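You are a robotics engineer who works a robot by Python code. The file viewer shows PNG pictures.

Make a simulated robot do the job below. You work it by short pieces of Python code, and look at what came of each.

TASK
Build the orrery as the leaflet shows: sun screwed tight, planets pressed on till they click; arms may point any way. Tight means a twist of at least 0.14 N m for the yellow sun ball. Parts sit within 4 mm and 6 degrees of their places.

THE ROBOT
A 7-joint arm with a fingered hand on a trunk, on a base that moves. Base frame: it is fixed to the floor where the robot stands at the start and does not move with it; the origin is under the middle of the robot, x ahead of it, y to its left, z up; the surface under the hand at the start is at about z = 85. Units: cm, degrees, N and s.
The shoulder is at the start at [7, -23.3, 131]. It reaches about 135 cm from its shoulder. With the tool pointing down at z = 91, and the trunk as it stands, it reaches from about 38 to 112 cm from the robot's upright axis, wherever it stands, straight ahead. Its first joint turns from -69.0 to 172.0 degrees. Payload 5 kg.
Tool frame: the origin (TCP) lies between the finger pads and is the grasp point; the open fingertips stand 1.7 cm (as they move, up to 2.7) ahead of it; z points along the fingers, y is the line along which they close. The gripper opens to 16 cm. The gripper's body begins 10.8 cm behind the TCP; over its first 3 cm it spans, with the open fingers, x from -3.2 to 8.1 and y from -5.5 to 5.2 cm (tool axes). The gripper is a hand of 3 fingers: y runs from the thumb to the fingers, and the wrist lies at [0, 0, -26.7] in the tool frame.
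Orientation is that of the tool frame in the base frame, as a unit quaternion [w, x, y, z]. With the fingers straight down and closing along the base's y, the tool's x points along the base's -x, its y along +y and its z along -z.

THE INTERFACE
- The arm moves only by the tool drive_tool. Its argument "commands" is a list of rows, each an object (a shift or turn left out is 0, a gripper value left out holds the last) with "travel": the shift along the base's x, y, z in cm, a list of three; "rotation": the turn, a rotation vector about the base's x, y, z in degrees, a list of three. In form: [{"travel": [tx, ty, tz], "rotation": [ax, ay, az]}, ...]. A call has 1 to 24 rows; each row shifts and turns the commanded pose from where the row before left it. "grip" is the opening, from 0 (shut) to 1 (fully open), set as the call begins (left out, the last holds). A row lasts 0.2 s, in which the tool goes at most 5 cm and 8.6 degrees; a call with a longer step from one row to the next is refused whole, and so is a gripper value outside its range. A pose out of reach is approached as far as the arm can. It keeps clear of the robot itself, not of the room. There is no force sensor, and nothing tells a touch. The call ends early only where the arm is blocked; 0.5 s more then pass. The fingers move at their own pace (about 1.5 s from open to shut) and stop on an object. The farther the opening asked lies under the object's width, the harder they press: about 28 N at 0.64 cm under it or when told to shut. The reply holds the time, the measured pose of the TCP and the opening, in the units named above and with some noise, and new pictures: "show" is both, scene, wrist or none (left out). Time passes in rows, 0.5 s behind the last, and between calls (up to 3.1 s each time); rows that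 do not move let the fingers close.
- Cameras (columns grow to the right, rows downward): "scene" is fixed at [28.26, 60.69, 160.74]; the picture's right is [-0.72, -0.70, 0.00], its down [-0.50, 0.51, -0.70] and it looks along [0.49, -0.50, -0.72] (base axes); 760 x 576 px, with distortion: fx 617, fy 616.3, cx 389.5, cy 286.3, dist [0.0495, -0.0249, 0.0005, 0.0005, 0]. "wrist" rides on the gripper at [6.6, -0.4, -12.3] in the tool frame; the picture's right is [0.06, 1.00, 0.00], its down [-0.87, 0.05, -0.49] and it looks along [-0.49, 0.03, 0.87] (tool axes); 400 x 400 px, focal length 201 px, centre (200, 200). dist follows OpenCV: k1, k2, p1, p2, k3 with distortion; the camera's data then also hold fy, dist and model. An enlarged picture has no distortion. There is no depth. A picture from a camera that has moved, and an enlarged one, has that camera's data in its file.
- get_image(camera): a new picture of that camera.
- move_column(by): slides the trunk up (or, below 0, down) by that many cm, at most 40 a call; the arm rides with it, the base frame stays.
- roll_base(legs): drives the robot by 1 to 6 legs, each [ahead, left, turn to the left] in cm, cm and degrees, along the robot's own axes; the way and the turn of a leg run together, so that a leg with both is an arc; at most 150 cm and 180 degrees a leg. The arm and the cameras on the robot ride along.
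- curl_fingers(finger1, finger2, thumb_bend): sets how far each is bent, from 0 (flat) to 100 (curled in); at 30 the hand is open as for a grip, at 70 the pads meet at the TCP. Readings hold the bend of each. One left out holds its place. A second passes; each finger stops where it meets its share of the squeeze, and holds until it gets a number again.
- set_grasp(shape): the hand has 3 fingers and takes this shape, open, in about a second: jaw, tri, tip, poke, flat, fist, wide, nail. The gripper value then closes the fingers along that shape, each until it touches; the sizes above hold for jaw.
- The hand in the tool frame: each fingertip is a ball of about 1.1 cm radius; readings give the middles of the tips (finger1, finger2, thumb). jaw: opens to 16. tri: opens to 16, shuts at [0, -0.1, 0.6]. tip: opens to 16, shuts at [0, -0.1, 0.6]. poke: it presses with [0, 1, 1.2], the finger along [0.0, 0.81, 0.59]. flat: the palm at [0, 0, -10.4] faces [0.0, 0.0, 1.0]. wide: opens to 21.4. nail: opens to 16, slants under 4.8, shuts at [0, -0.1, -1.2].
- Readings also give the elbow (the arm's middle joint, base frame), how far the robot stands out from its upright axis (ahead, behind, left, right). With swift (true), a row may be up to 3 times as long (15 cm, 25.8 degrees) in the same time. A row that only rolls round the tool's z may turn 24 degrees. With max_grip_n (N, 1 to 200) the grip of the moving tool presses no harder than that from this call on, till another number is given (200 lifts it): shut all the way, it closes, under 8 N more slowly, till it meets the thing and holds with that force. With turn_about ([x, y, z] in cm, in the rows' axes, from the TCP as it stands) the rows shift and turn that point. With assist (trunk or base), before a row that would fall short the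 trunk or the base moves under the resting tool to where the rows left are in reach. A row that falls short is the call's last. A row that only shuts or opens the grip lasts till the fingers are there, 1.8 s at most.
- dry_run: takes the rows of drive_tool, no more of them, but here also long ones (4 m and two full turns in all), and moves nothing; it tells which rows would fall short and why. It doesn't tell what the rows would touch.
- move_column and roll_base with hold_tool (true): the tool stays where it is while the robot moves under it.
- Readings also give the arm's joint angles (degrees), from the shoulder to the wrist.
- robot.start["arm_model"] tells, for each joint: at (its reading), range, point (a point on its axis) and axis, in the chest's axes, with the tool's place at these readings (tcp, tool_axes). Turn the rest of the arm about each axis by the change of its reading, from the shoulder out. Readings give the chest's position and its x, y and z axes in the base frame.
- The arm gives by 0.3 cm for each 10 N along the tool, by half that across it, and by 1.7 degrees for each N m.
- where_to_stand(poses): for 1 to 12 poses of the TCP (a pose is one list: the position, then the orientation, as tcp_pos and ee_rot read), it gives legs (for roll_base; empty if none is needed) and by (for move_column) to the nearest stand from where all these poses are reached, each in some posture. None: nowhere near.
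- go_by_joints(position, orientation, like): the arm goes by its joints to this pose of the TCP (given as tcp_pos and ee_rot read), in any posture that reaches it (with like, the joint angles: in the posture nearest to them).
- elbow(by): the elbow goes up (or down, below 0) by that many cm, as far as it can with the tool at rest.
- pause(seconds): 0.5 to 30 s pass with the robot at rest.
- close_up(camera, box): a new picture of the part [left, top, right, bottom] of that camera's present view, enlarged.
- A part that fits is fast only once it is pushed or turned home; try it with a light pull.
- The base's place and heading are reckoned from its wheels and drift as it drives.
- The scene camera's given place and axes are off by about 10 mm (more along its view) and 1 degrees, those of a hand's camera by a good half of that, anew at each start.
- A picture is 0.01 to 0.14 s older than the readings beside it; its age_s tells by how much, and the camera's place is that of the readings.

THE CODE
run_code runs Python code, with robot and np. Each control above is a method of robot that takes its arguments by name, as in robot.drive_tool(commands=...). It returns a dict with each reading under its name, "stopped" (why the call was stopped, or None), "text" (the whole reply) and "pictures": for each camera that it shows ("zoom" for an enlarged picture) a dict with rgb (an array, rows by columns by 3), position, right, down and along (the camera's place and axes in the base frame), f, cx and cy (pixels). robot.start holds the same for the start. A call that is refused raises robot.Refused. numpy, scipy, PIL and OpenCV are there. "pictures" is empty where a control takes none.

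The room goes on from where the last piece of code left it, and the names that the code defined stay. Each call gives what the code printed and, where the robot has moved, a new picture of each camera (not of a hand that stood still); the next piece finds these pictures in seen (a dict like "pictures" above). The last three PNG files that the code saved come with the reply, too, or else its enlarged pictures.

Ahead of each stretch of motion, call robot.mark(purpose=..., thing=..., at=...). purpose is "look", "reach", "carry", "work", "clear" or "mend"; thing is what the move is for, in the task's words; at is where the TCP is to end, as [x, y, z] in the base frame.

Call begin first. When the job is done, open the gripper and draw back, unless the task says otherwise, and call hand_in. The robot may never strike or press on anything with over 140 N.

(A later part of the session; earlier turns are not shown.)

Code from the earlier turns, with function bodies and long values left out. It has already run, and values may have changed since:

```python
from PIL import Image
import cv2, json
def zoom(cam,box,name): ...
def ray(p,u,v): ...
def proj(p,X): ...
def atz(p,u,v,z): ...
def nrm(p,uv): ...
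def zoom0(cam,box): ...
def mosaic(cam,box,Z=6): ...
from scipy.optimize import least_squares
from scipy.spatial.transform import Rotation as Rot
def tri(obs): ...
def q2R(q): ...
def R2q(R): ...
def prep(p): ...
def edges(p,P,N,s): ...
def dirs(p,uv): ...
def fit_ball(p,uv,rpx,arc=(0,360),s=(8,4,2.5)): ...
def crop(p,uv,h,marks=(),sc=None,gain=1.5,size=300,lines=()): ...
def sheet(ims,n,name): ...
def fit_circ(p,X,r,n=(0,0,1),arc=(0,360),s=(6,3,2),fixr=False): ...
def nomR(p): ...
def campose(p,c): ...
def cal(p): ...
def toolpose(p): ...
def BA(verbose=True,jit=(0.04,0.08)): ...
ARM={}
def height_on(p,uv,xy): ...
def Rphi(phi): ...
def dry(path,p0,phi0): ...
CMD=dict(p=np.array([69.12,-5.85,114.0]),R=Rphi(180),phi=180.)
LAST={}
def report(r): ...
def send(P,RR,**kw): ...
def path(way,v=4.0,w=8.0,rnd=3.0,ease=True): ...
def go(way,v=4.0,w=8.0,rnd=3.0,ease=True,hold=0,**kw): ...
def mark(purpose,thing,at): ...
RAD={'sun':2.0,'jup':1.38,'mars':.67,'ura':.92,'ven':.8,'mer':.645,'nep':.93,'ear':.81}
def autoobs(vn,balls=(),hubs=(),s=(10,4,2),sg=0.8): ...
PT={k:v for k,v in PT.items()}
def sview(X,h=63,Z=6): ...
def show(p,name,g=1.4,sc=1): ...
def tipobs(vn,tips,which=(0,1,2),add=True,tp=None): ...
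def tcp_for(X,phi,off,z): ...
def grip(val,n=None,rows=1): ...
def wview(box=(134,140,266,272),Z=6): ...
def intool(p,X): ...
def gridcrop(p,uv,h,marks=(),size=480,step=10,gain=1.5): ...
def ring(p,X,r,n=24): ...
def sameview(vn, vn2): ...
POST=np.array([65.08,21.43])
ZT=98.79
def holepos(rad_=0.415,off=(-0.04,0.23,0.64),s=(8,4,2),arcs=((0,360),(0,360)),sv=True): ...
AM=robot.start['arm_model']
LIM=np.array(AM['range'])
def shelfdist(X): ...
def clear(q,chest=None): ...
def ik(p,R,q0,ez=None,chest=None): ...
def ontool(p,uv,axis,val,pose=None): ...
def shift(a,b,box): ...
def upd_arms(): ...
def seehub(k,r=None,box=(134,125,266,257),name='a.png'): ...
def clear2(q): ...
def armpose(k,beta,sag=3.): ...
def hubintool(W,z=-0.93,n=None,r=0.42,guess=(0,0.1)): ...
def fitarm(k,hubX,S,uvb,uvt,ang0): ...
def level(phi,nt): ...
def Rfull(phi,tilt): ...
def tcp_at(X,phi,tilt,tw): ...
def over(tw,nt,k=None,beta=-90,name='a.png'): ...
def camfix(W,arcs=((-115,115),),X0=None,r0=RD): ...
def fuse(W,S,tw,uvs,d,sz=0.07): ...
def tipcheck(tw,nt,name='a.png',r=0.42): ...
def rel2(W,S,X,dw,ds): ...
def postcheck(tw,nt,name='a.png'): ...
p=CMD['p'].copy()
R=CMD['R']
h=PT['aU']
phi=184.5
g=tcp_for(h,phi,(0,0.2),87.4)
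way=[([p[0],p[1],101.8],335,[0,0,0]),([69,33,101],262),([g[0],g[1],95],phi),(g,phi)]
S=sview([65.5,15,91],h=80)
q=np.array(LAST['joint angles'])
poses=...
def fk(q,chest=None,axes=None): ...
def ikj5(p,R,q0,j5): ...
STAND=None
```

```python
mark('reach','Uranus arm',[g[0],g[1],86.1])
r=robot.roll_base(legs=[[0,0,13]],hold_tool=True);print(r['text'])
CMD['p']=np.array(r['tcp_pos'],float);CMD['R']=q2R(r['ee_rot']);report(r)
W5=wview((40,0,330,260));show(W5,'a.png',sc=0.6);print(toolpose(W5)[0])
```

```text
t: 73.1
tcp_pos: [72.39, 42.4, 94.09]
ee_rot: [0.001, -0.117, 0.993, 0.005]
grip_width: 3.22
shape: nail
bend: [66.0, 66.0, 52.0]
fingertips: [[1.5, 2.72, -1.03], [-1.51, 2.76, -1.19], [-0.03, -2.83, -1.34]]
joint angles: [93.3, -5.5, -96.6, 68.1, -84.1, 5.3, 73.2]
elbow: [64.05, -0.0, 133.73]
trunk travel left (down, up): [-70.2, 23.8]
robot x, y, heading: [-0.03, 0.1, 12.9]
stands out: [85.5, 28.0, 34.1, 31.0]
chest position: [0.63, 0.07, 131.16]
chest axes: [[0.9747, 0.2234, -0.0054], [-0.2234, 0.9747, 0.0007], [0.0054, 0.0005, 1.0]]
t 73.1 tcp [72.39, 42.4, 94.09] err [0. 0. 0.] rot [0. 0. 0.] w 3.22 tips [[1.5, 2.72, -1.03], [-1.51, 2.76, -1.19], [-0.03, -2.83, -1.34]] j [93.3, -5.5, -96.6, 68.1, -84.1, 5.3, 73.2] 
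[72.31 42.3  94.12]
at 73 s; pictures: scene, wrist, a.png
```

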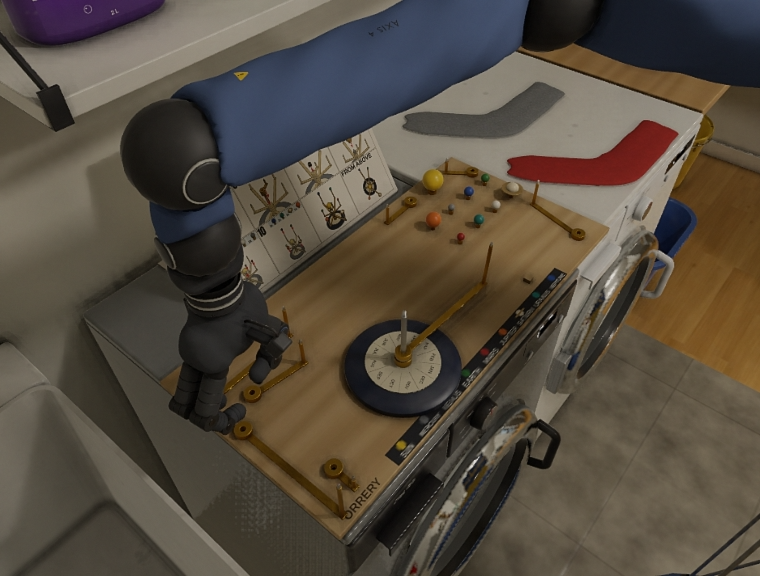

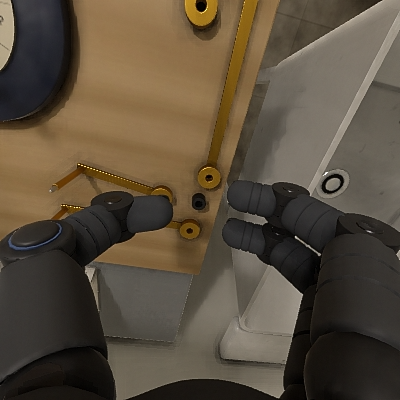

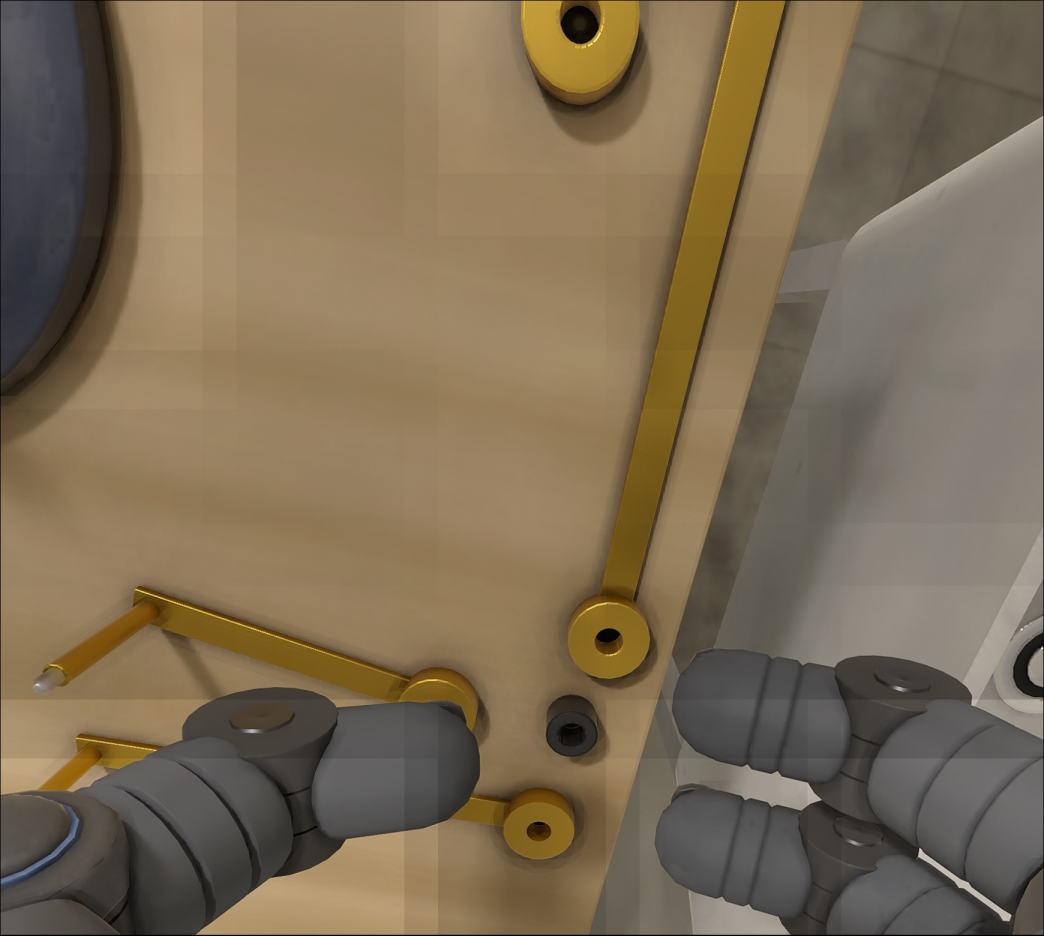

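```python
for k in('aU','aS'):
    X,rr,E,e=fit_circ(W5,PT[k],1.19,s=(16,6,3,2));print(k,X-PT[k],rr,e)
X,rr,E,e=fit_circ(W5,PT['aMe'],1.19,s=(20,6,3,2),arc=(-80,80));print('aMe',X-PT['aMe'],rr,e)
def setcmd(r):
    CMD['p']=np.array(r['tcp_pos'],float);R=q2R(r['ee_rot']);CMD['R']=R
    a=np.degrees(np.arctan2(R[1,0],R[0,0]));a+=360*round((CMD['phi']-a)/360);CMD['phi']=a
    CMD['tilt']=np.degrees(Rot.from_matrix(R@Rphi(a).T).as_rotvec())
setcmd(LAST);print(CMD)
def send(P,RR,**kw):
    rows=[];p,R=CMD['p'],CMD['R']
    for a,b in zip(P,RR):
        rows.append(dict(travel=[round(float(x),4) for x in a-p],rotation=[round(float(x),4) for x in np.degrees(Rot.from_matrix(b@R.T).as_rotvec())]));p,R=a,b
    dry=kw.pop('dry',False)
    if dry or len(rows)>5:
        rr=rows
        if len(rows)>24:
            idx=np.linspace(-1,len(P)-1,25).round().astype(int)[1:];rr=[];p,R=CMD['p'],CMD['R']
            for i in idx: rr.append(dict(travel=(P[i]-p).tolist(),rotation=np.degrees(Rot.from_matrix(RR[i]@R.T).as_rotvec()).tolist()));p,R=P[i],RR[i]
        r=robot.dry_run(commands=rr)
        if dry: print(len(rows),r['text']);return r
        if 'every row is in reach' not in r['text']: raise RuntimeError(r['text'])
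    for i in range(0,len(rows),24):
        r=robot.drive_tool(commands=rows[i:i+24],**kw);n=min(i+24,len(rows))-1
        CMD['p'],CMD['R']=np.array(P[n]),RR[n]
        if r['stopped'] or 'short' in r['text'] or np.linalg.norm(np.array(r['tcp_pos'])-CMD['p'])>2.5:
            print(r['text']);report(r);setcmd(r);raise RuntimeError('stopped')
    return report(r)
Xu=fit_circ(W5,PT['aU'],1.19,s=(16,6,3,2))[0];ti=intool(W5,Xu);hU=CMD['p']+CMD['R']@ti;print(hU)
g=tcp_for(hU,184.5,(0,0.2),87.6)
go([(g+[0,0,3],184.5,[0,0,0]),(g,184.5)],v=2.2,w=5,rnd=1.5)
W,ti=seehub('aU',box=(120,110,280,290))
```

```text
aU [0.24 0.05 0.  ] 1.013763366531833 0.8924410282390984
aS [-0.1   0.12  0.  ] 1.0470412984781141 0.9469943380594787
aMe [ 0.14 -0.04  0.  ] 1.0033460127065876 0.7654895507895417
{'p': array([72.39, 42.4 , 94.09]), 'R': array([[-0.97, -0.23,  0.  ],
       [-0.23,  0.97,  0.01],
       [-0.  ,  0.01, -1.  ]]), 'phi': np.float64(193.43888269512354), 'tilt': array([ 0.58, -0.05,  0.  ])}
[73.2  44.32 86.99]
t 74.6 tcp [73.27, 44.09, 87.7] err [ 0.06 -0.03  0.1 ] rot [-0.01  0.23  0.31] w 3.22 tips [[1.5, 2.72, -1.03], [-1.51, 2.76, -1.19], [-0.03, -2.83, -1.34]] j [96.4, -10.1, -111.9, 64.6, -71.6, 15.3, 84.1] 
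aU wrist sees [72.92 44.06 87.02] r 1.182 0.77 in tool [0.22 0.16 0.52] cam-cmd [-0.05 -0.2  -0.06]
at 75 s; pictures: scene, wrist, a.png
```

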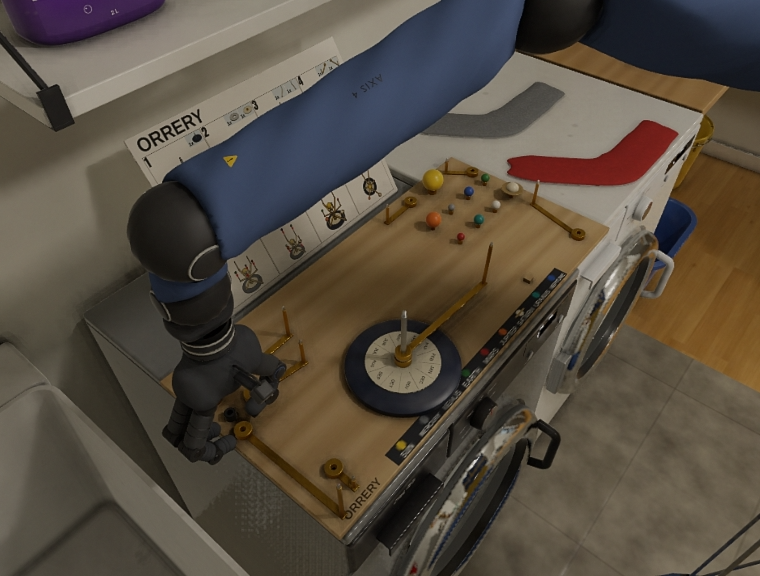

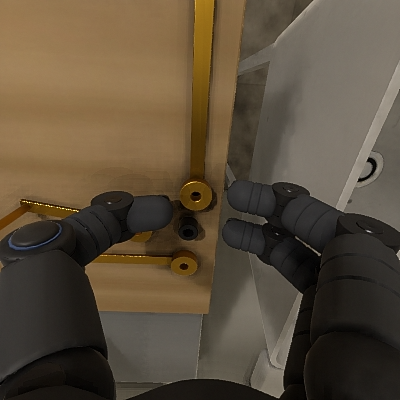

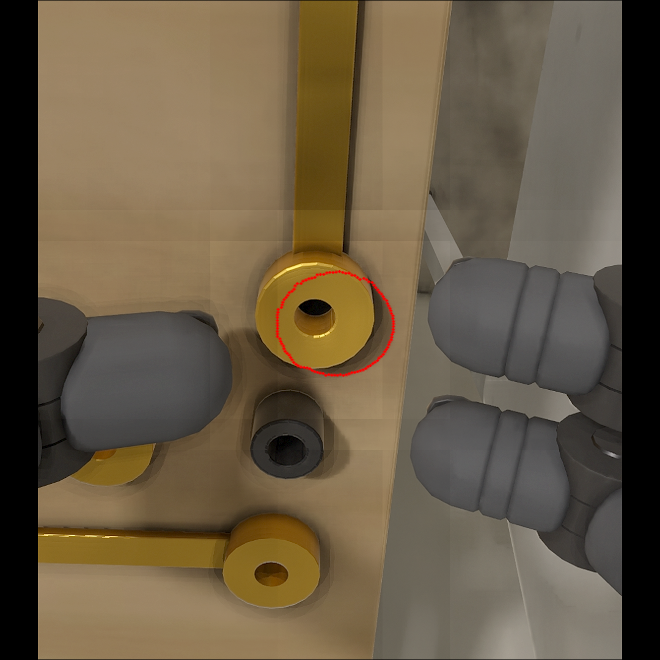

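```python
def find_circ(p,X,r,rng=1.0,n=(0,0,1),arc=(0,360),extra=None):
    g=prep(p);gx=cv2.Sobel(g,cv2.CV_32F,1,0);gy=cv2.Sobel(g,cv2.CV_32F,0,1)
    t=np.linspace(0,2*np.pi,72,endpoint=False);X=np.array(X,float);best=(-1,None);Ps=[];Ns=[]
    for rr in([r] if extra is None else [r,extra]):
        P=proj(p,X+rr*np.c_[np.cos(t),np.sin(t),0*t]);T=np.roll(P,-1,0)-np.roll(P,1,0);T/=np.linalg.norm(T,axis=1)[:,None];Ps.append(P);Ns.append(np.c_[T[:,1],-T[:,0]])
    P=np.vstack(Ps);N=np.vstack(Ns);c=proj(p,X)[0];m=int(rng*p['f']/((X-p['position'])@p['along']));H,Wd=g.shape[:2]
    gx=cv2.GaussianBlur(gx,(0,0),1.2);gy=cv2.GaussianBlur(gy,(0,0),1.2)
    D=np.array([(a,b) for a in range(-m,m+1,2) for b in range(-m,m+1,2)])
    U=np.clip((P[None,:,0]+D[:,None,0]).astype(int),0,Wd-1);V=np.clip((P[None,:,1]+D[:,None,1]).astype(int),0,H-1)
    sc=np.minimum(np.linalg.norm(gx[V,U]*N[None,:,:1]+gy[V,U]*N[None,:,1:],axis=-1),40).mean(1)
    X0=atz(p,*(c+D[sc.argmax()]),X[2])
    return fit_circ(p,X0,r,n=n,arc=arc,s=(5,3,2))
for k in('aU','aS'):
    for p in(W5,W):
        X,rr,E,e=find_circ(p,PT[k],1.19,extra=0.42);print(k,X-PT[k],round(rr,3),round(e,2),intool(p,X))
def seehub(k,r=None,box=(134,125,266,257),name='a.png',rng=0.9):
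    W=wview(box);X,rr,E,e=find_circ(W,PT[k]+DO,RAD[k] if r is None else r,rng,extra=0.42);ti=intool(W,X)
    print(k,'wrist sees',X,'shift',X-PT[k],'r',round(rr,3),round(e,2),'in tool',ti,'cam-cmd',toolpose(W)[0]-CMD['p'])
    Image.fromarray(crop(W,np.array(W['rgb'].shape[1::-1])/2,min(W['rgb'].shape[:2])//2,[E],size=560)).save(name);return W,ti
```

```text
aU [-0.04 -0.51  0.  ] 1.205 0.21 [-0.8   1.13  7.12]
aU [-0.09 -0.55  0.  ] 1.201 0.31 [ 0.39 -0.27  0.52]
aS [-0.01 -0.52  0.  ] 1.208 0.16 [-7.89 -0.66  7.13]
aS [-0.08 -0.56  0.  ] 1.201 0.29 [-6.86 -0.96  0.5 ]
at 75 s; pictures: none, as the robot has not moved
```

```python
def DOat(X): return np.array([-0.1+0.0044*X[1]-0.12*(X[1]-21)/23*1.2,-0.07-0.0044*X[0]-0.13*(X[1]-21)/23*(X[1]>21),0])
DO=np.array([-0.06,-0.53,0]);print(DOat(PT['aU']),DOat([65,21]),DOat([90,-7]))
t=CMD['p']+CMD['R']@[0.39,-0.47,0];t[2]=86.1
send([t+[0,0,1.1],t+[0,0,0.4],t],[CMD['R']]*3)
grip(0,28)
Sa=sview(ARM['aU']['pin']+[0,0,4])
mark('carry','Uranus arm',[*POST,90.1])
p=CMD['p'].copy()
send([p+[0,0,z] for z in(0.4,1.2,2.2,3.0)],[CMD['R']]*4)
Sb=sview(ARM['aU']['pin']+[0,0,4]);W=wview((134,60,266,266));show(W,'b.png',sc=0.5)
Image.fromarray(np.hstack([gridcrop(Sa,(378,285),280,size=560,step=20),gridcrop(Sb,(378,285),280,[proj(Sb,ARM['aU']['pin']+[0,0,3])],size=560,step=20)])).save('a.png')
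```

```text
[-0.05 -0.52  0.  ] [-0.01 -0.36  0.  ] [ 0.04 -0.47  0.  ]
t 75.4 tcp [72.83, 43.7, 86.18] err [-0.03  0.08  0.08] rot [0.11 0.23 0.31] w 3.22 tips [[1.5, 2.72, -1.03], [-1.51, 2.76, -1.19], [-0.03, -2.83, -1.34]] j [95.5, -9.6, -112.0, 65.5, -71.0, 14.1, 84.6] 
t 77.1 tcp [72.77, 43.66, 86.2] err [-0.09  0.04  0.1 ] rot [0.11 0.23 0.31] w 1.17 tips [[1.43, 1.53, -1.26], [-1.49, 1.57, -1.19], [0.0, -1.93, -1.43]] j [95.5, -9.6, -112.0, 65.6, -71.0, 14.1, 84.6] 
t 78.3 tcp [72.85, 43.8, 89.08] err [-0.01  0.18 -0.02] rot [0.11 0.12 0.31] w 1.03 tips [[1.46, 1.47, -1.09], [-1.46, 1.6, -1.15], [0.0, -1.93, -1.43]] j [97.2, -9.2, -110.6, 66.3, -72.5, 15.0, 84.7]
at 78 s; pictures: scene, wrist, b.png, a.png
```

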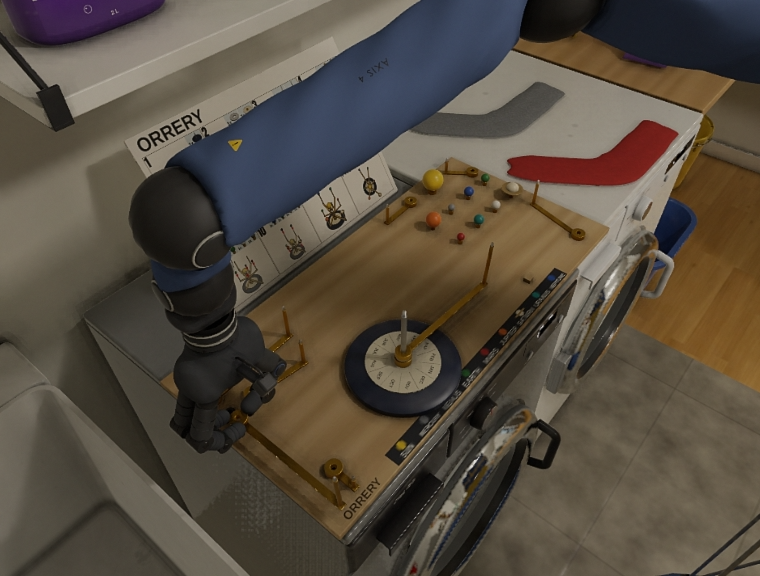

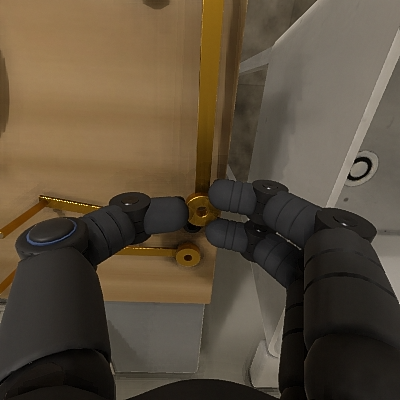

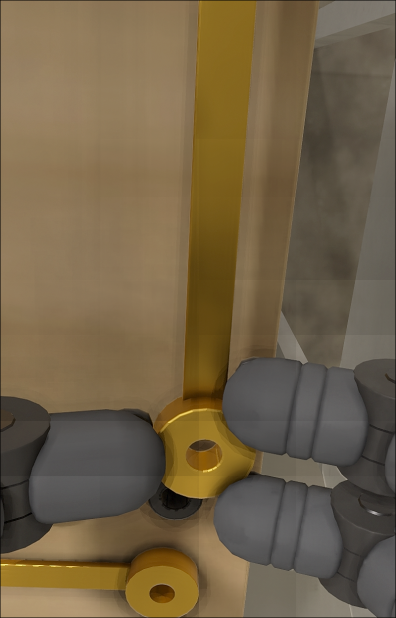

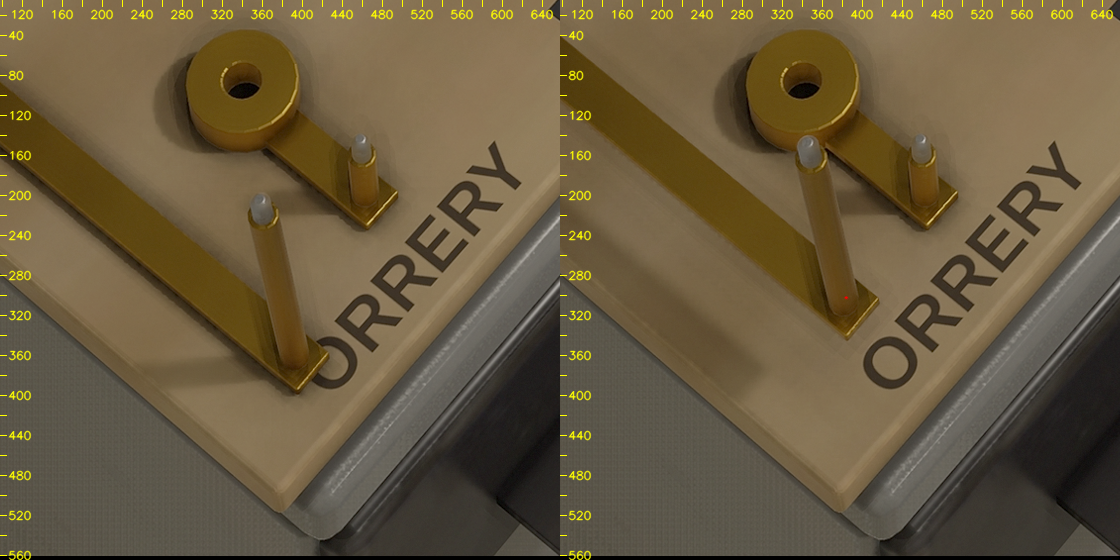

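```python
tw,rr,E,e=hubintool(W,-0.88,guess=(0.05,0.1));print(tw,rr,e)
hubX=CMD['p']-DO+CMD['R']@tw
Ra=fitarm('aU',hubX,Sb,(381,309),(346,143),185);nt=CMD['R'].T@Ra[:,2];print(nt.round(3))
DO=np.array([0.0,-0.36,0])
ph=310;tl=level(ph,nt);t=tcp_at(np.r_[POST,100.05]+DO,ph,tl,tw)
way=[([72.5,42,99.8],198),([69,32,102],252,tl*0.5),(t+[0,0,1.6],ph,tl),(t,ph,tl)]
go(way,v=3.2,w=8.4,rnd=2.5)
def over(tw,nt,k=None,beta=0,name='a.png',arcs=((-115,115),),sarc=(0,360)):
    W=wview((134,90,266,256));t2,rr,E,e=hubintool(W,tw[2],nt,guess=tw[:2]);o,R=toolpose(W)
    W['position']=W['position']-DO;W['position0']=W['position0']-DO;o,R=toolpose(W)
    d,rd,ed,Ed=camfix(W,arcs);print('hole in tool',t2.round(3),round(rr,3),round(e,2),'camfix',d,round(rd,3),round(ed,2))
    S=sview([*POST,CMD['p'][2]]);Xc=o+d+R@t2
    Xs,rs,Es,es=fit_circ(S,Xc,0.42,s=(7,4,2),arc=sarc);print('wrist',Xc,'scene',Xs,round(rs,3),round(es,2))
    X=fuse(W,S,t2,proj(S,Xs)[0],d)
    sheet([crop(W,proj(W,o+R@t2)[0]-[0,200],380,[E,Ed],size=500),crop(S,proj(S,Xs)[0],110,[Es,proj(S,[*POST,Xs[2]]),proj(S,[*POST,ZT])],size=500)],2,name)
    if k is not None:
        a=ARM[k];an=np.radians(CMD['phi']+beta);b=X+[a['L']*np.cos(an),a['L']*np.sin(an),-0.55];m=b+[0,0,a['top']/2]
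        Sp=sview(m);Image.fromarray(gridcrop(Sp,proj(Sp,m)[0],180,[proj(Sp,b),proj(Sp,b+[0,0,a['top']-0.3])],size=540,step=20)).save('b.png');print(proj(Sp,b),proj(Sp,b+[0,0,a['top']-0.3]));G['Sp']=Sp
    return t2,X,W,S
G={}
tw,X,W,S=over(tw,nt,'aU',0.9,arcs=((-110,-20),(20,110)))
```

```text
[-0.03  0.19 -0.88] 0.41644874228189027 0.49598845233978683
yaw,sag,roll [185.68   0.64   2.52] res [-0.78 -0.68  0.28  0.26]
[ 0.01  0.04 -1.  ]
t 82.5 tcp [65.25, 21.17, 99.3] err [0.03 0.03 0.14] rot [0.19 0.32 0.04] w 1.03 tips [[1.46, 1.47, -1.09], [-1.6, 1.56, -1.2], [0.0, -1.93, -1.43]] j [119.7, 8.3, -124.4, 106.5, -55.4, 22.5, -22.1] 
hole in tool [-0.03  0.18 -0.88] 0.42 0.08 camfix [-0.03 -0.13 -0.05] 5.536 0.17
wrist [ 65.25  21.28 100.05] scene [ 65.18  21.33 100.05] 0.408 0.17
fused hole [ 65.22  21.3  100.01] off [ 0.14 -0.13] tool [-0.07  0.18 -0.82] res [-0.3  0.1  0.1 -0.3  0.9 -1.3 -0.1 -0.3]
[[375.19 409.83]] [[382.48 162.64]]
at 83 s; pictures: scene, wrist, a.png, b.png
```

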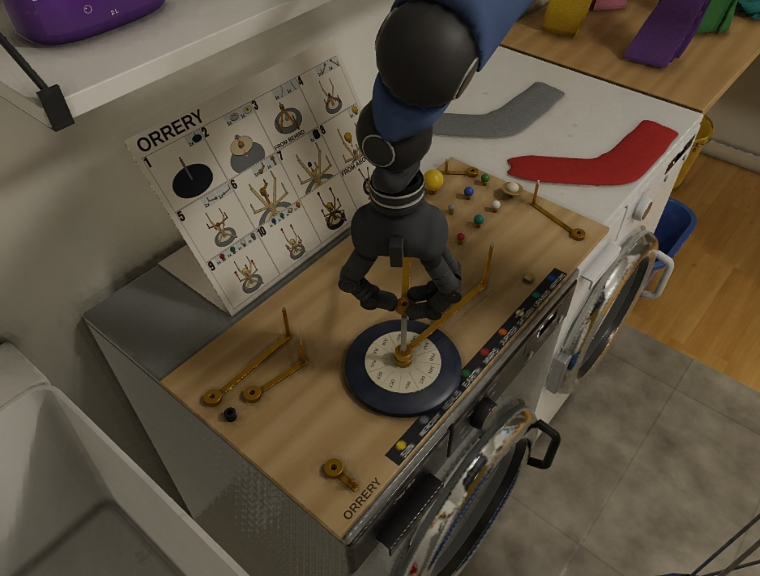

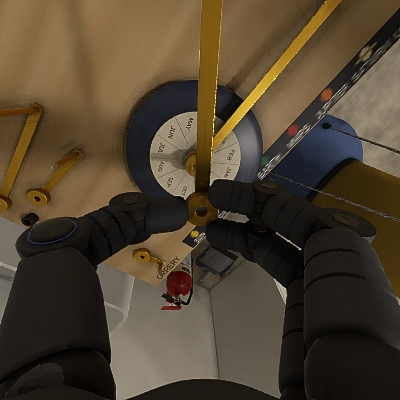

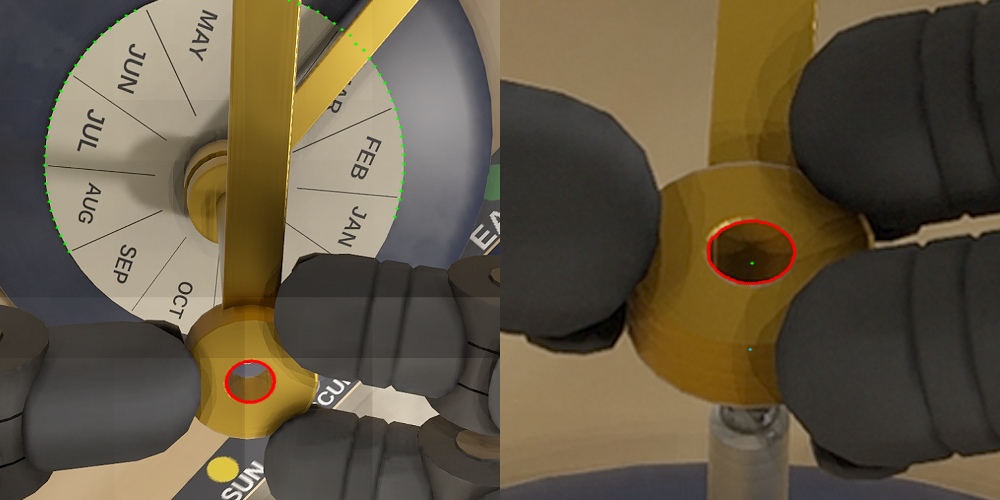

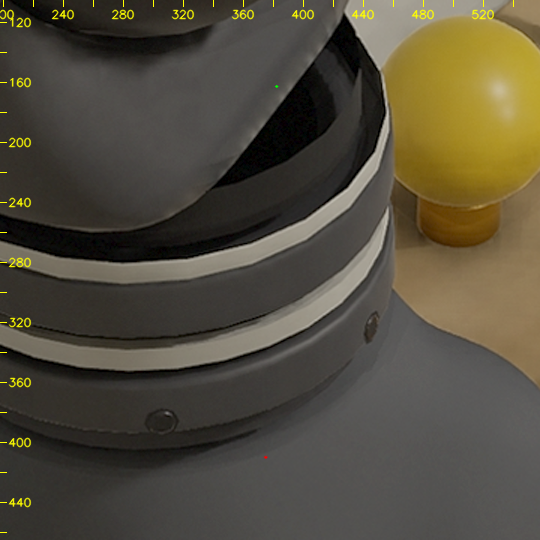

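```python
tw=np.array([-0.06,0.18,-0.84])
t=CMD['p']+[-0.14,0.13,0]
send([t-[0,0,z] for z in(0.1,0.6,1.15)],[CMD['R']]*3)
tw,W,S=tipcheck(tw,nt)
```

```text
t 83.7 tcp [65.13, 21.38, 98.08] err [0.05 0.11 0.07] rot [ 0.19  0.31 -0.06] w 1.09 tips [[1.5, 1.45, -1.16], [-1.45, 1.48, -1.15], [-0.01, -1.87, -1.33]] j [118.8, 8.0, -124.6, 106.4, -55.2, 21.5, -21.8] 
hole in tool [-0.05  0.13 -0.84] 0.422 0.16 uv [204.68 238.45] hole z 98.92628492731944 98.83519632614974
at 84 s; pictures: scene, wrist, a.png
```

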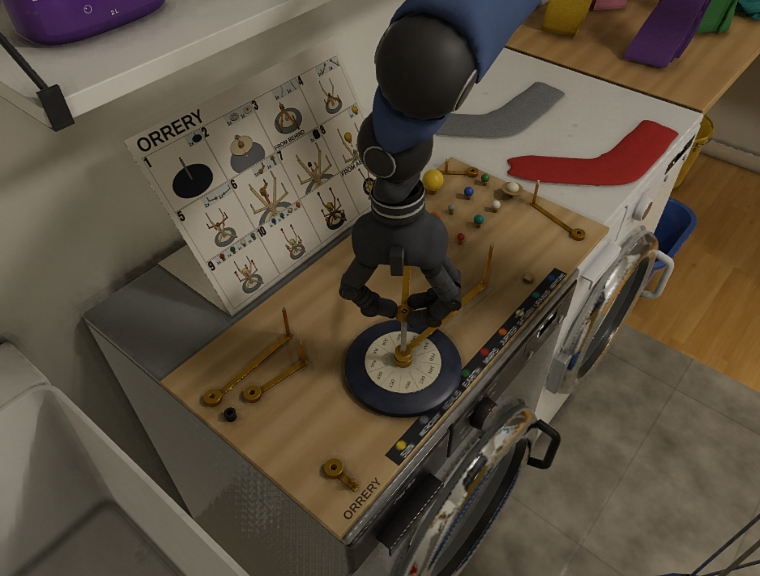

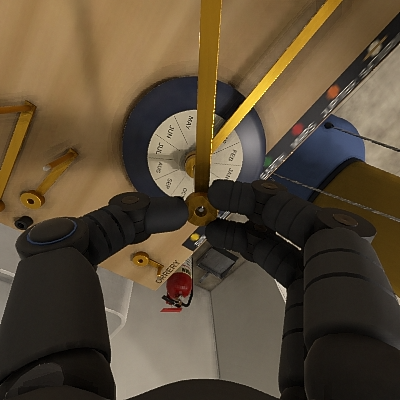

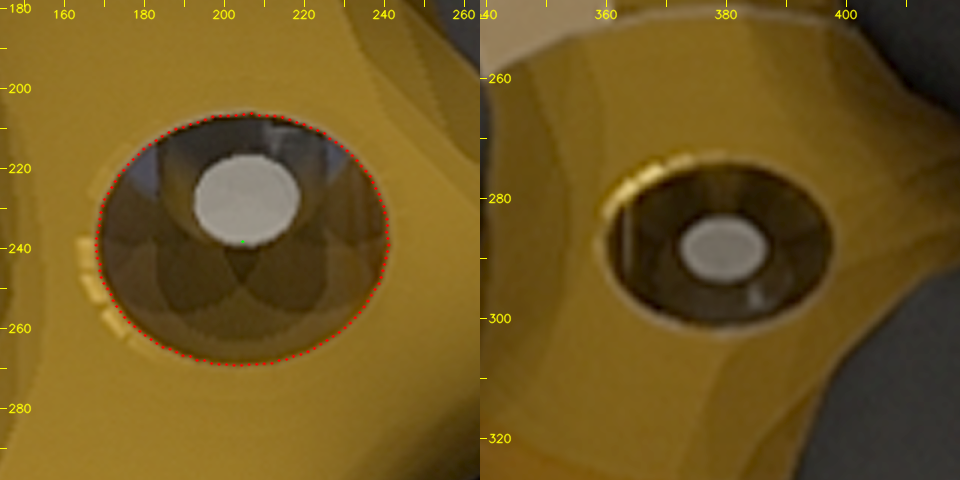

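```python
def slide(dd,tw,nt,ztop):
    tips0=np.array(LAST['fingertips']);W0_=wview((167,167,233,233))
    t=CMD['p']+[dd[0],dd[1],0]
    send([t-[0,0,z] for z in(0.0,0.35,0.8,1.3)],[CMD['R']]*4)
    W1_=wview((167,167,233,233));sh=shift(W0_,W1_,(150,120,245,215));print('hub shift px',sh,'tips',np.abs(np.array(LAST['fingertips'])-tips0).max())
    if np.abs(sh).max()>7 or LAST['tcp_pos'][2]-CMD['p'][2]>0.28:
        print('NOT sliding on');return postcheck(tw,nt)
    t=CMD['p'].copy();t[2]=ztop-(CMD['R']@tw)[2]
    if CMD['p'][2]-t[2]>0.05: go([(t,)],v=1.6)
    return postcheck(tw,nt)
dd=rel2(W,S,np.r_[POST,ZT],(1,-10.4),(0.7,0.5))
W,S=slide(dd,tw,nt,91.0)
```

```text
offset [ 0.04 -0.07 -0.1 ] res [ 0. -0. -0.  0.]
t 84.8 tcp [65.13, 21.14, 96.71] err [ 0.01 -0.07 -0.  ] rot [ 0.19  0.31 -0.06] w 1.12 tips [[1.5, 1.45, -1.16], [-1.45, 1.48, -1.15], [-0.01, -1.87, -1.33]] j [117.8, 8.0, -125.0, 106.4, -54.9, 20.5, -21.9] 
hub shift px [-2.04  0.34] tips 0.0
t 86.3 tcp [65.11, 21.18, 90.22] err [-0.01 -0.03  0.07] rot [0.3  0.27 0.19] w 1.13 tips [[1.5, 1.45, -1.16], [-1.45, 1.48, -1.15], [-0.01, -1.87, -1.33]] j [113.1, 6.7, -127.4, 105.0, -52.9, 16.0, -22.1]
at 86 s; pictures: scene, wrist, a.png
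```

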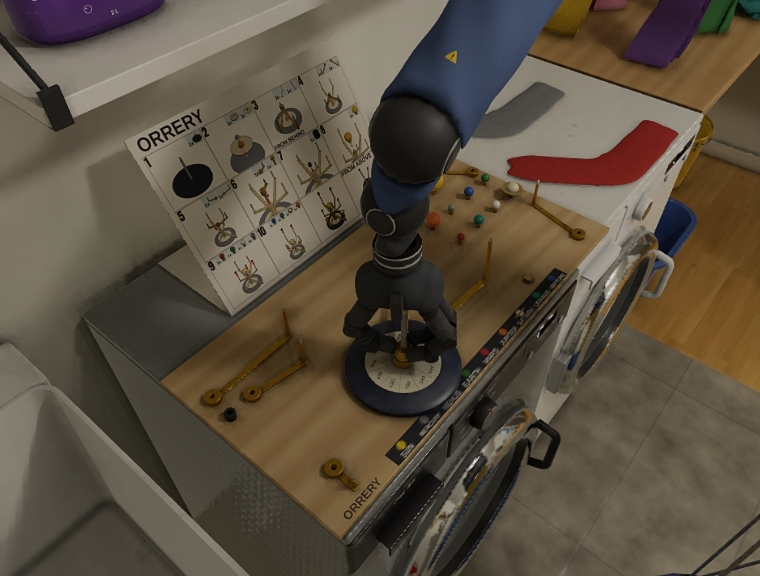

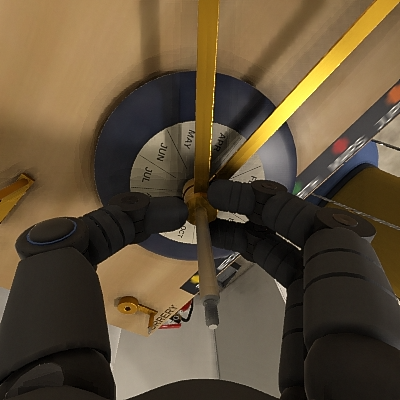

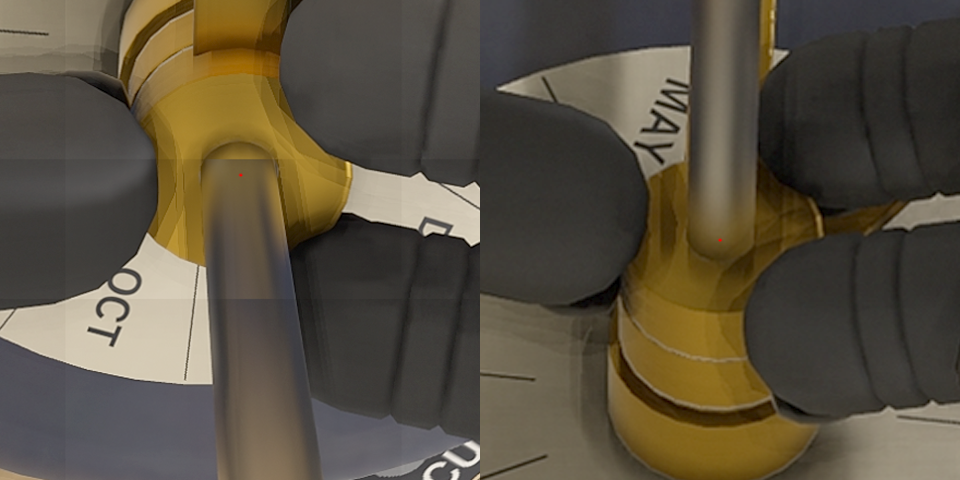

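```python
def release(thing,op=0.21,up=2.0):
    mark('clear',thing,CMD['p']+[0,0,up]);p=CMD['p'].copy();R=CMD['R']
    grip(op)
def simclear(way,**kw):
    q=np.array(LAST['joint angles']);P,RR,k=path(way,**kw);cl=[]
    for a,b in zip(P,RR): q,e=ik(a+[-0.5,0.35,0.1],b,q);cl.append(clear2(q))
    print('shelf room min',min(cl),'end',cl[-1],q.round(0));return min(cl)
release('Uranus arm')
h=PT['aS'];DO=DOat(h);phi=365.8;g=tcp_for(h+DO,phi,(0,0.2),87.5);p=CMD['p'].copy()
mark('reach','Saturn arm',[g[0],g[1],86.1])
way=[([p[0],p[1],93],310,[0,0,0]),([p[0],p[1],101.8],318),([75,36,99.5],350),([g[0],g[1],93.5],phi),(g,phi)]
simclear(way,v=3.6,w=8.4,rnd=2.5)
go(way,v=3.6,w=8.4,rnd=2.5)
W,ti=seehub('aS',box=(120,120,280,280))
S=sview([68,14,93],h=85);show(S,'b.png')
```

```text
t 87.7 tcp [65.09, 21.26, 90.02] err [-0.03  0.05 -0.13] rot [ 0.13  0.47 -0.06] w 3.14 tips [[1.47, 2.73, -1.14], [-1.49, 2.69, -1.18], [0.03, -2.92, -1.31]] j [113.0, 6.6, -127.4, 105.0, -52.9, 15.9, -22.1] 
shelf room min 6.59 end 9.64 [ 107.  -19. -143.   60.  -41.   40.  -83.]
t 91.7 tcp [80.13, 43.8, 87.64] err [0.04 0.06 0.14] rot [-0.12  0.11  0.04] w 3.14 tips [[1.47, 2.73, -1.14], [-1.49, 2.69, -1.18], [0.03, -2.92, -1.31]] j [98.6, -13.8, -122.6, 54.4, -65.5, 26.4, -101.5] 
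aS wrist sees [79.96 43.68 87.02] shift [-0.19 -0.42  0.  ] r 1.204 0.23 in tool [-0.13  0.04  0.49] cam-cmd [ 0.01 -0.01  0.02]
at 92 s; pictures: scene, wrist, a.png, b.png
```

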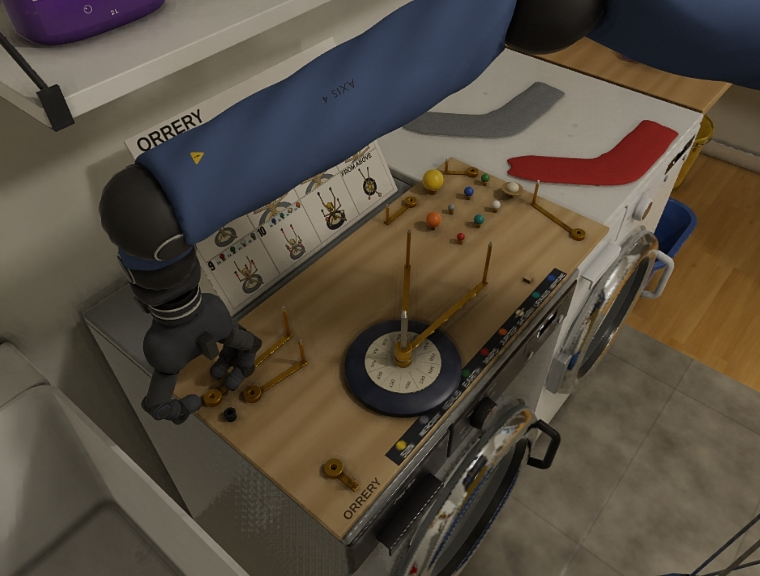

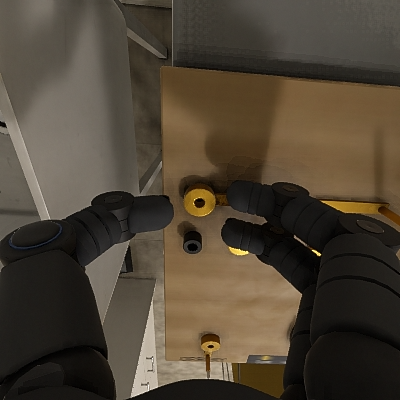

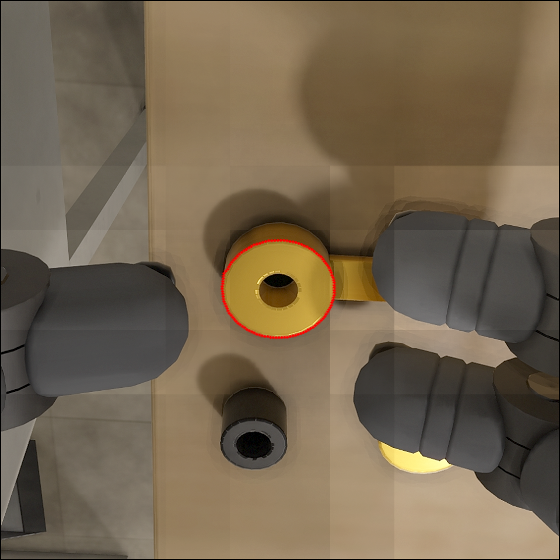

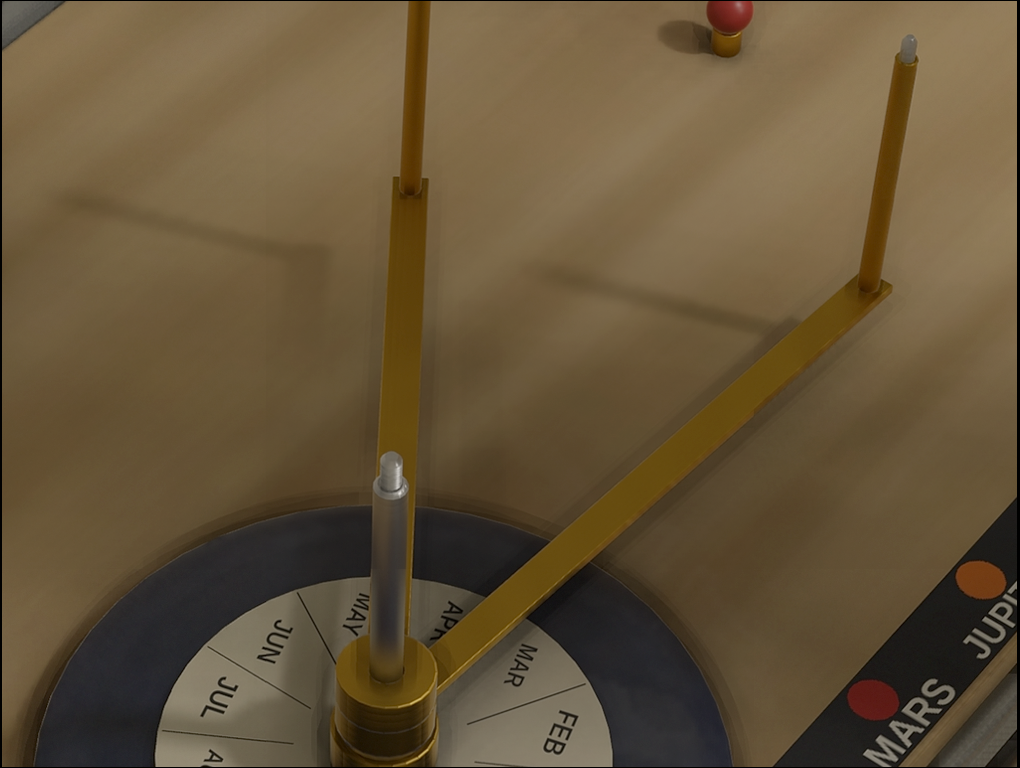

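```python
def pick(k,ti,thing,zt,lift=3.0,want=(0,0.15),n=28,z=86.1):
    t=CMD['p']+CMD['R']@[ti[0]-want[0],ti[1]-want[1],0];t[2]=z
    send([t+[0,0,1.0],t+[0,0,0.4],t],[CMD['R']]*3)
    grip(0,n)
    mark('carry',thing,[*POST,zt])
    p=CMD['p'].copy();send([p+[0,0,lift*f] for f in(0.13,0.4,0.75,1)],[CMD['R']]*4)
    return heldview(k,lift)
def heldview(k,lift):
    W=wview((160,160,240,250));tw,rr,E,e=hubintool(W,-0.86,guess=(0.0,0.12));print('hole',tw,rr,e)
    a=ARM[k];b=a['pin']+[0,0,lift];m=b+[0,0,a['top']/2];Sp=sview(m);G['Sp']=Sp
    A=gridcrop(Sp,proj(Sp,m)[0],160,[proj(Sp,b),proj(Sp,b+[0,0,a['top']-0.3])],size=480,step=20);print(proj(Sp,b),proj(Sp,b+[0,0,a['top']-0.3]))
    sheet([crop(W,(240,280),220,[E],size=480),A],2,'a.png');return tw,W
tw,W=pick('aS',ti,'Saturn arm',91.0)
```

```text
t 92.7 tcp [79.85, 43.98, 86.15] err [-0.1   0.14  0.05] rot [-0.12  0.11  0.04] w 3.16 tips [[1.47, 2.73, -1.14], [-1.49, 2.69, -1.18], [0.03, -2.92, -1.31]] j [97.7, -14.1, -122.9, 54.0, -65.0, 25.8, -101.3] 
t 93.4 tcp [79.85, 44.0, 86.13] err [-0.1   0.16  0.03] rot [-0.12  0.11  0.04] w 1.97 tips [[1.51, 1.94, -1.24], [-1.59, 1.95, -1.2], [-0.01, -2.12, -1.34]] j [97.7, -14.1, -122.9, 54.0, -64.9, 25.8, -101.3] 
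t 94.6 tcp [80.04, 43.8, 89.09] err [ 0.09 -0.04 -0.01] rot [-0.12  0.11  0.04] w 0.84 tips [[1.48, 1.72, -1.04], [-1.45, 1.14, -1.16], [0.03, -1.82, -1.3]] j [99.7, -13.6, -121.9, 55.1, -66.1, 26.8, -101.3] 
hole [-0.02  0.08 -0.86] 0.47671449954297795 0.8273838163772224
[[400.63 371.09]] [[368.87 203.35]]
at 95 s; pictures: scene, wrist, a.png
```

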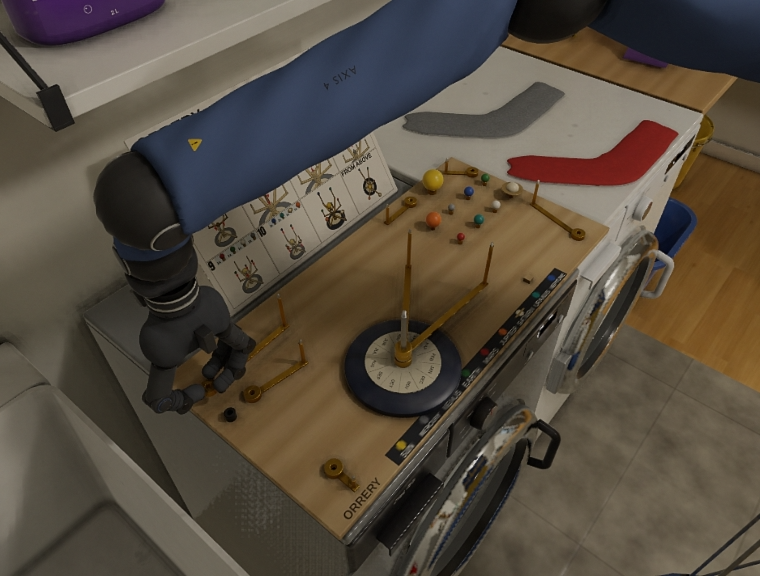

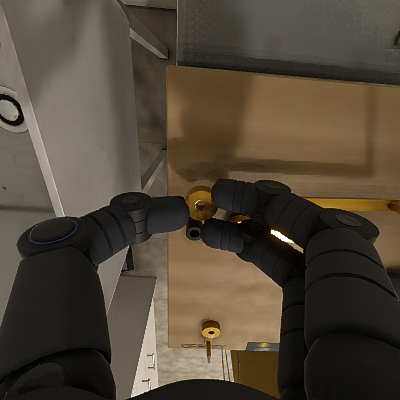

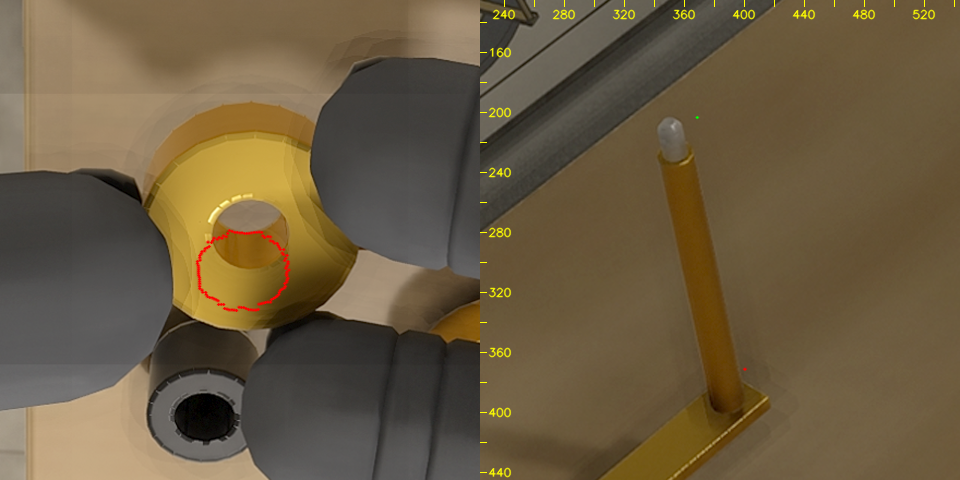

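```python
def grip(val,n=None,rows=1):
    kw={} if n is None else dict(max_grip_n=n)
    return report(robot.drive_tool(commands=[dict(travel=[0,0,0],rotation=[0,0,0])]*rows,grip=val,**kw))
def hubintool(W,z=-0.93,n=None,r=0.42,guess=(0,0.1),rng=0):
    o,R=toolpose(W);n=-R[:,2] if n is None else R@n
    if rng: X,rr,E,e=find_circ(W,o+R@[guess[0],guess[1],z],r,rng,n=n,extra=1.19)
    else: X,rr,E,e=fit_circ(W,o+R@[guess[0],guess[1],z],r,n=n,s=(10,5,2))
    return intool(W,X),rr,E,e
print(hubintool(W,-0.86,rng=0.7)[:2]);Sp0=G['Sp'];Wo=W
report(robot.pause(seconds=1.0))
W=wview((160,160,240,250));tw,rr,E,e=hubintool(W,-0.86,rng=0.7);print(tw,rr,e)
a=ARM['aS'];Sp=sview(a['pin']+[0,0,3+a['top']/2]);print(shift(Sp0,Sp,(330,190,430,440)))
Ra=fitarm('aS',CMD['p']-DO+CMD['R']@tw,Sp,(387,394),(351,206),276);nt=CMD['R'].T@Ra[:,2];print(nt.round(3))
Image.fromarray(crop(W,(240,280),220,[E],size=400)).save('a.png')
```

```text
(array([ 0.43,  0.14, -0.86]), np.float64(0.41009684888070735))
t 95.6 tcp [80.07, 43.8, 89.11] err [ 0.12 -0.04  0.01] rot [-0.12  0.11  0.04] w 0.84 tips [[1.48, 1.72, -1.04], [-1.45, 1.14, -1.16], [0.03, -1.82, -1.3]] j [99.8, -13.6, -122.0, 55.0, -66.1, 26.8, -101.3] 
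[ 0.43  0.14 -0.86] 0.4097631005723928 0.3547123479982498
[-0.55 -1.5 ]
yaw,sag,roll [276.33   3.31  -5.42] res [ 0.8  -1.35 -1.58  2.82]
[ 0.1   0.06 -0.99]
at 96 s; pictures: scene, wrist, a.png
```

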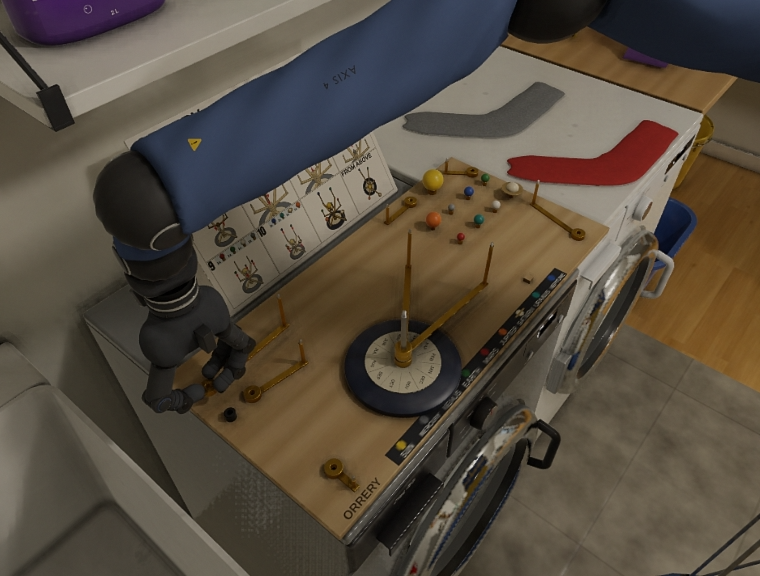

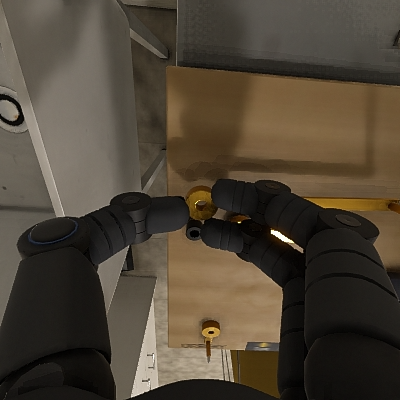

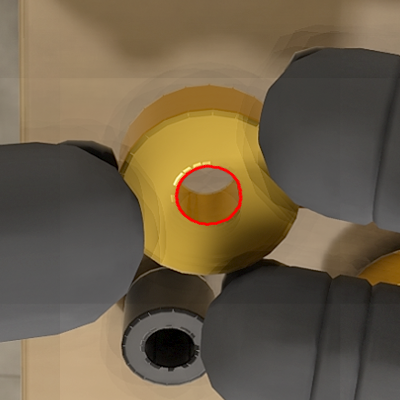

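```python
o,R=toolpose(W)
X,rr,E,e=fit_circ(W,o+R@tw,1.19,n=R@nt,s=(6,3,2),arc=(-50,50,150,215));print(intool(W,X),rr,e)
S=sview(CMD['p']);show(S,'a.png',g=1.8)
Image.fromarray(crop(W,(240,280),220,[E],size=400)).save('b.png')
```

```text
[ 0.44  0.14 -0.86] 1.1384427376566058 0.4415104194113247
at 96 s; pictures: a.png, b.png
```

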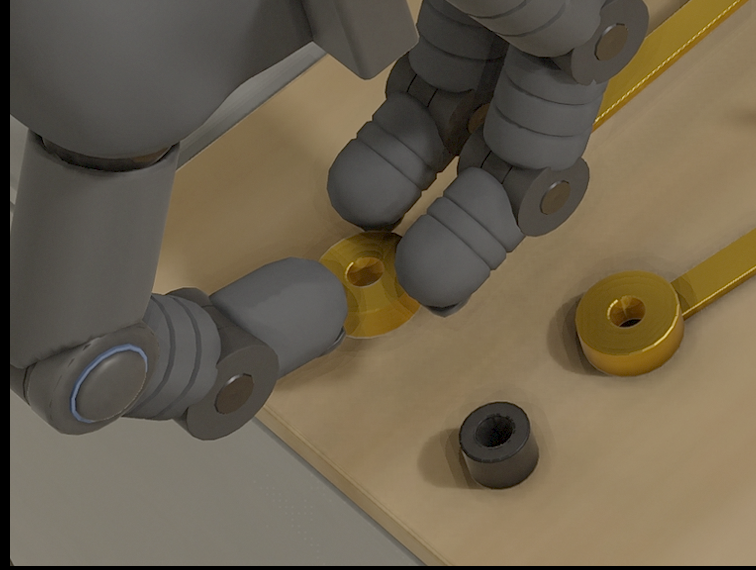

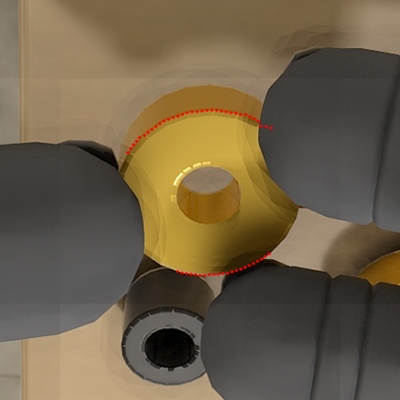

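```python
mark('mend','Saturn arm',[*CMD['p'][:2],86.1])
p=CMD['p'].copy();send([np.r_[p[:2],z] for z in(88.4,87.6,87.0,86.7)],[CMD['R']]*4)
grip(0.2)
W,ti=seehub('aS',box=(134,134,266,266))
```

```text
t 96.8 tcp [79.97, 43.84, 86.59] err [ 0.02 -0.   -0.11] rot [-0.12  0.11  0.04] w 0.83 tips [[1.56, 1.68, -1.08], [-1.45, 1.14, -1.16], [0.03, -1.82, -1.3]] j [98.1, -14.0, -122.7, 54.2, -65.2, 26.0, -101.3] 
t 98.9 tcp [79.96, 43.88, 86.61] err [ 0.01  0.04 -0.09] rot [-0.12  0.11  0.04] w 3.18 tips [[1.49, 2.59, -1.18], [-1.51, 2.53, -1.03], [0.0, -2.83, -1.33]] j [98.1, -14.0, -122.7, 54.2, -65.2, 26.0, -101.3] 
aS wrist sees [80.13 43.69 87.02] shift [-0.03 -0.41  0.  ] r 1.211 0.19 in tool [ 0.11  0.18 -0.21] cam-cmd [0.05 0.01 0.11]
at 99 s; pictures: scene, wrist, a.png
```

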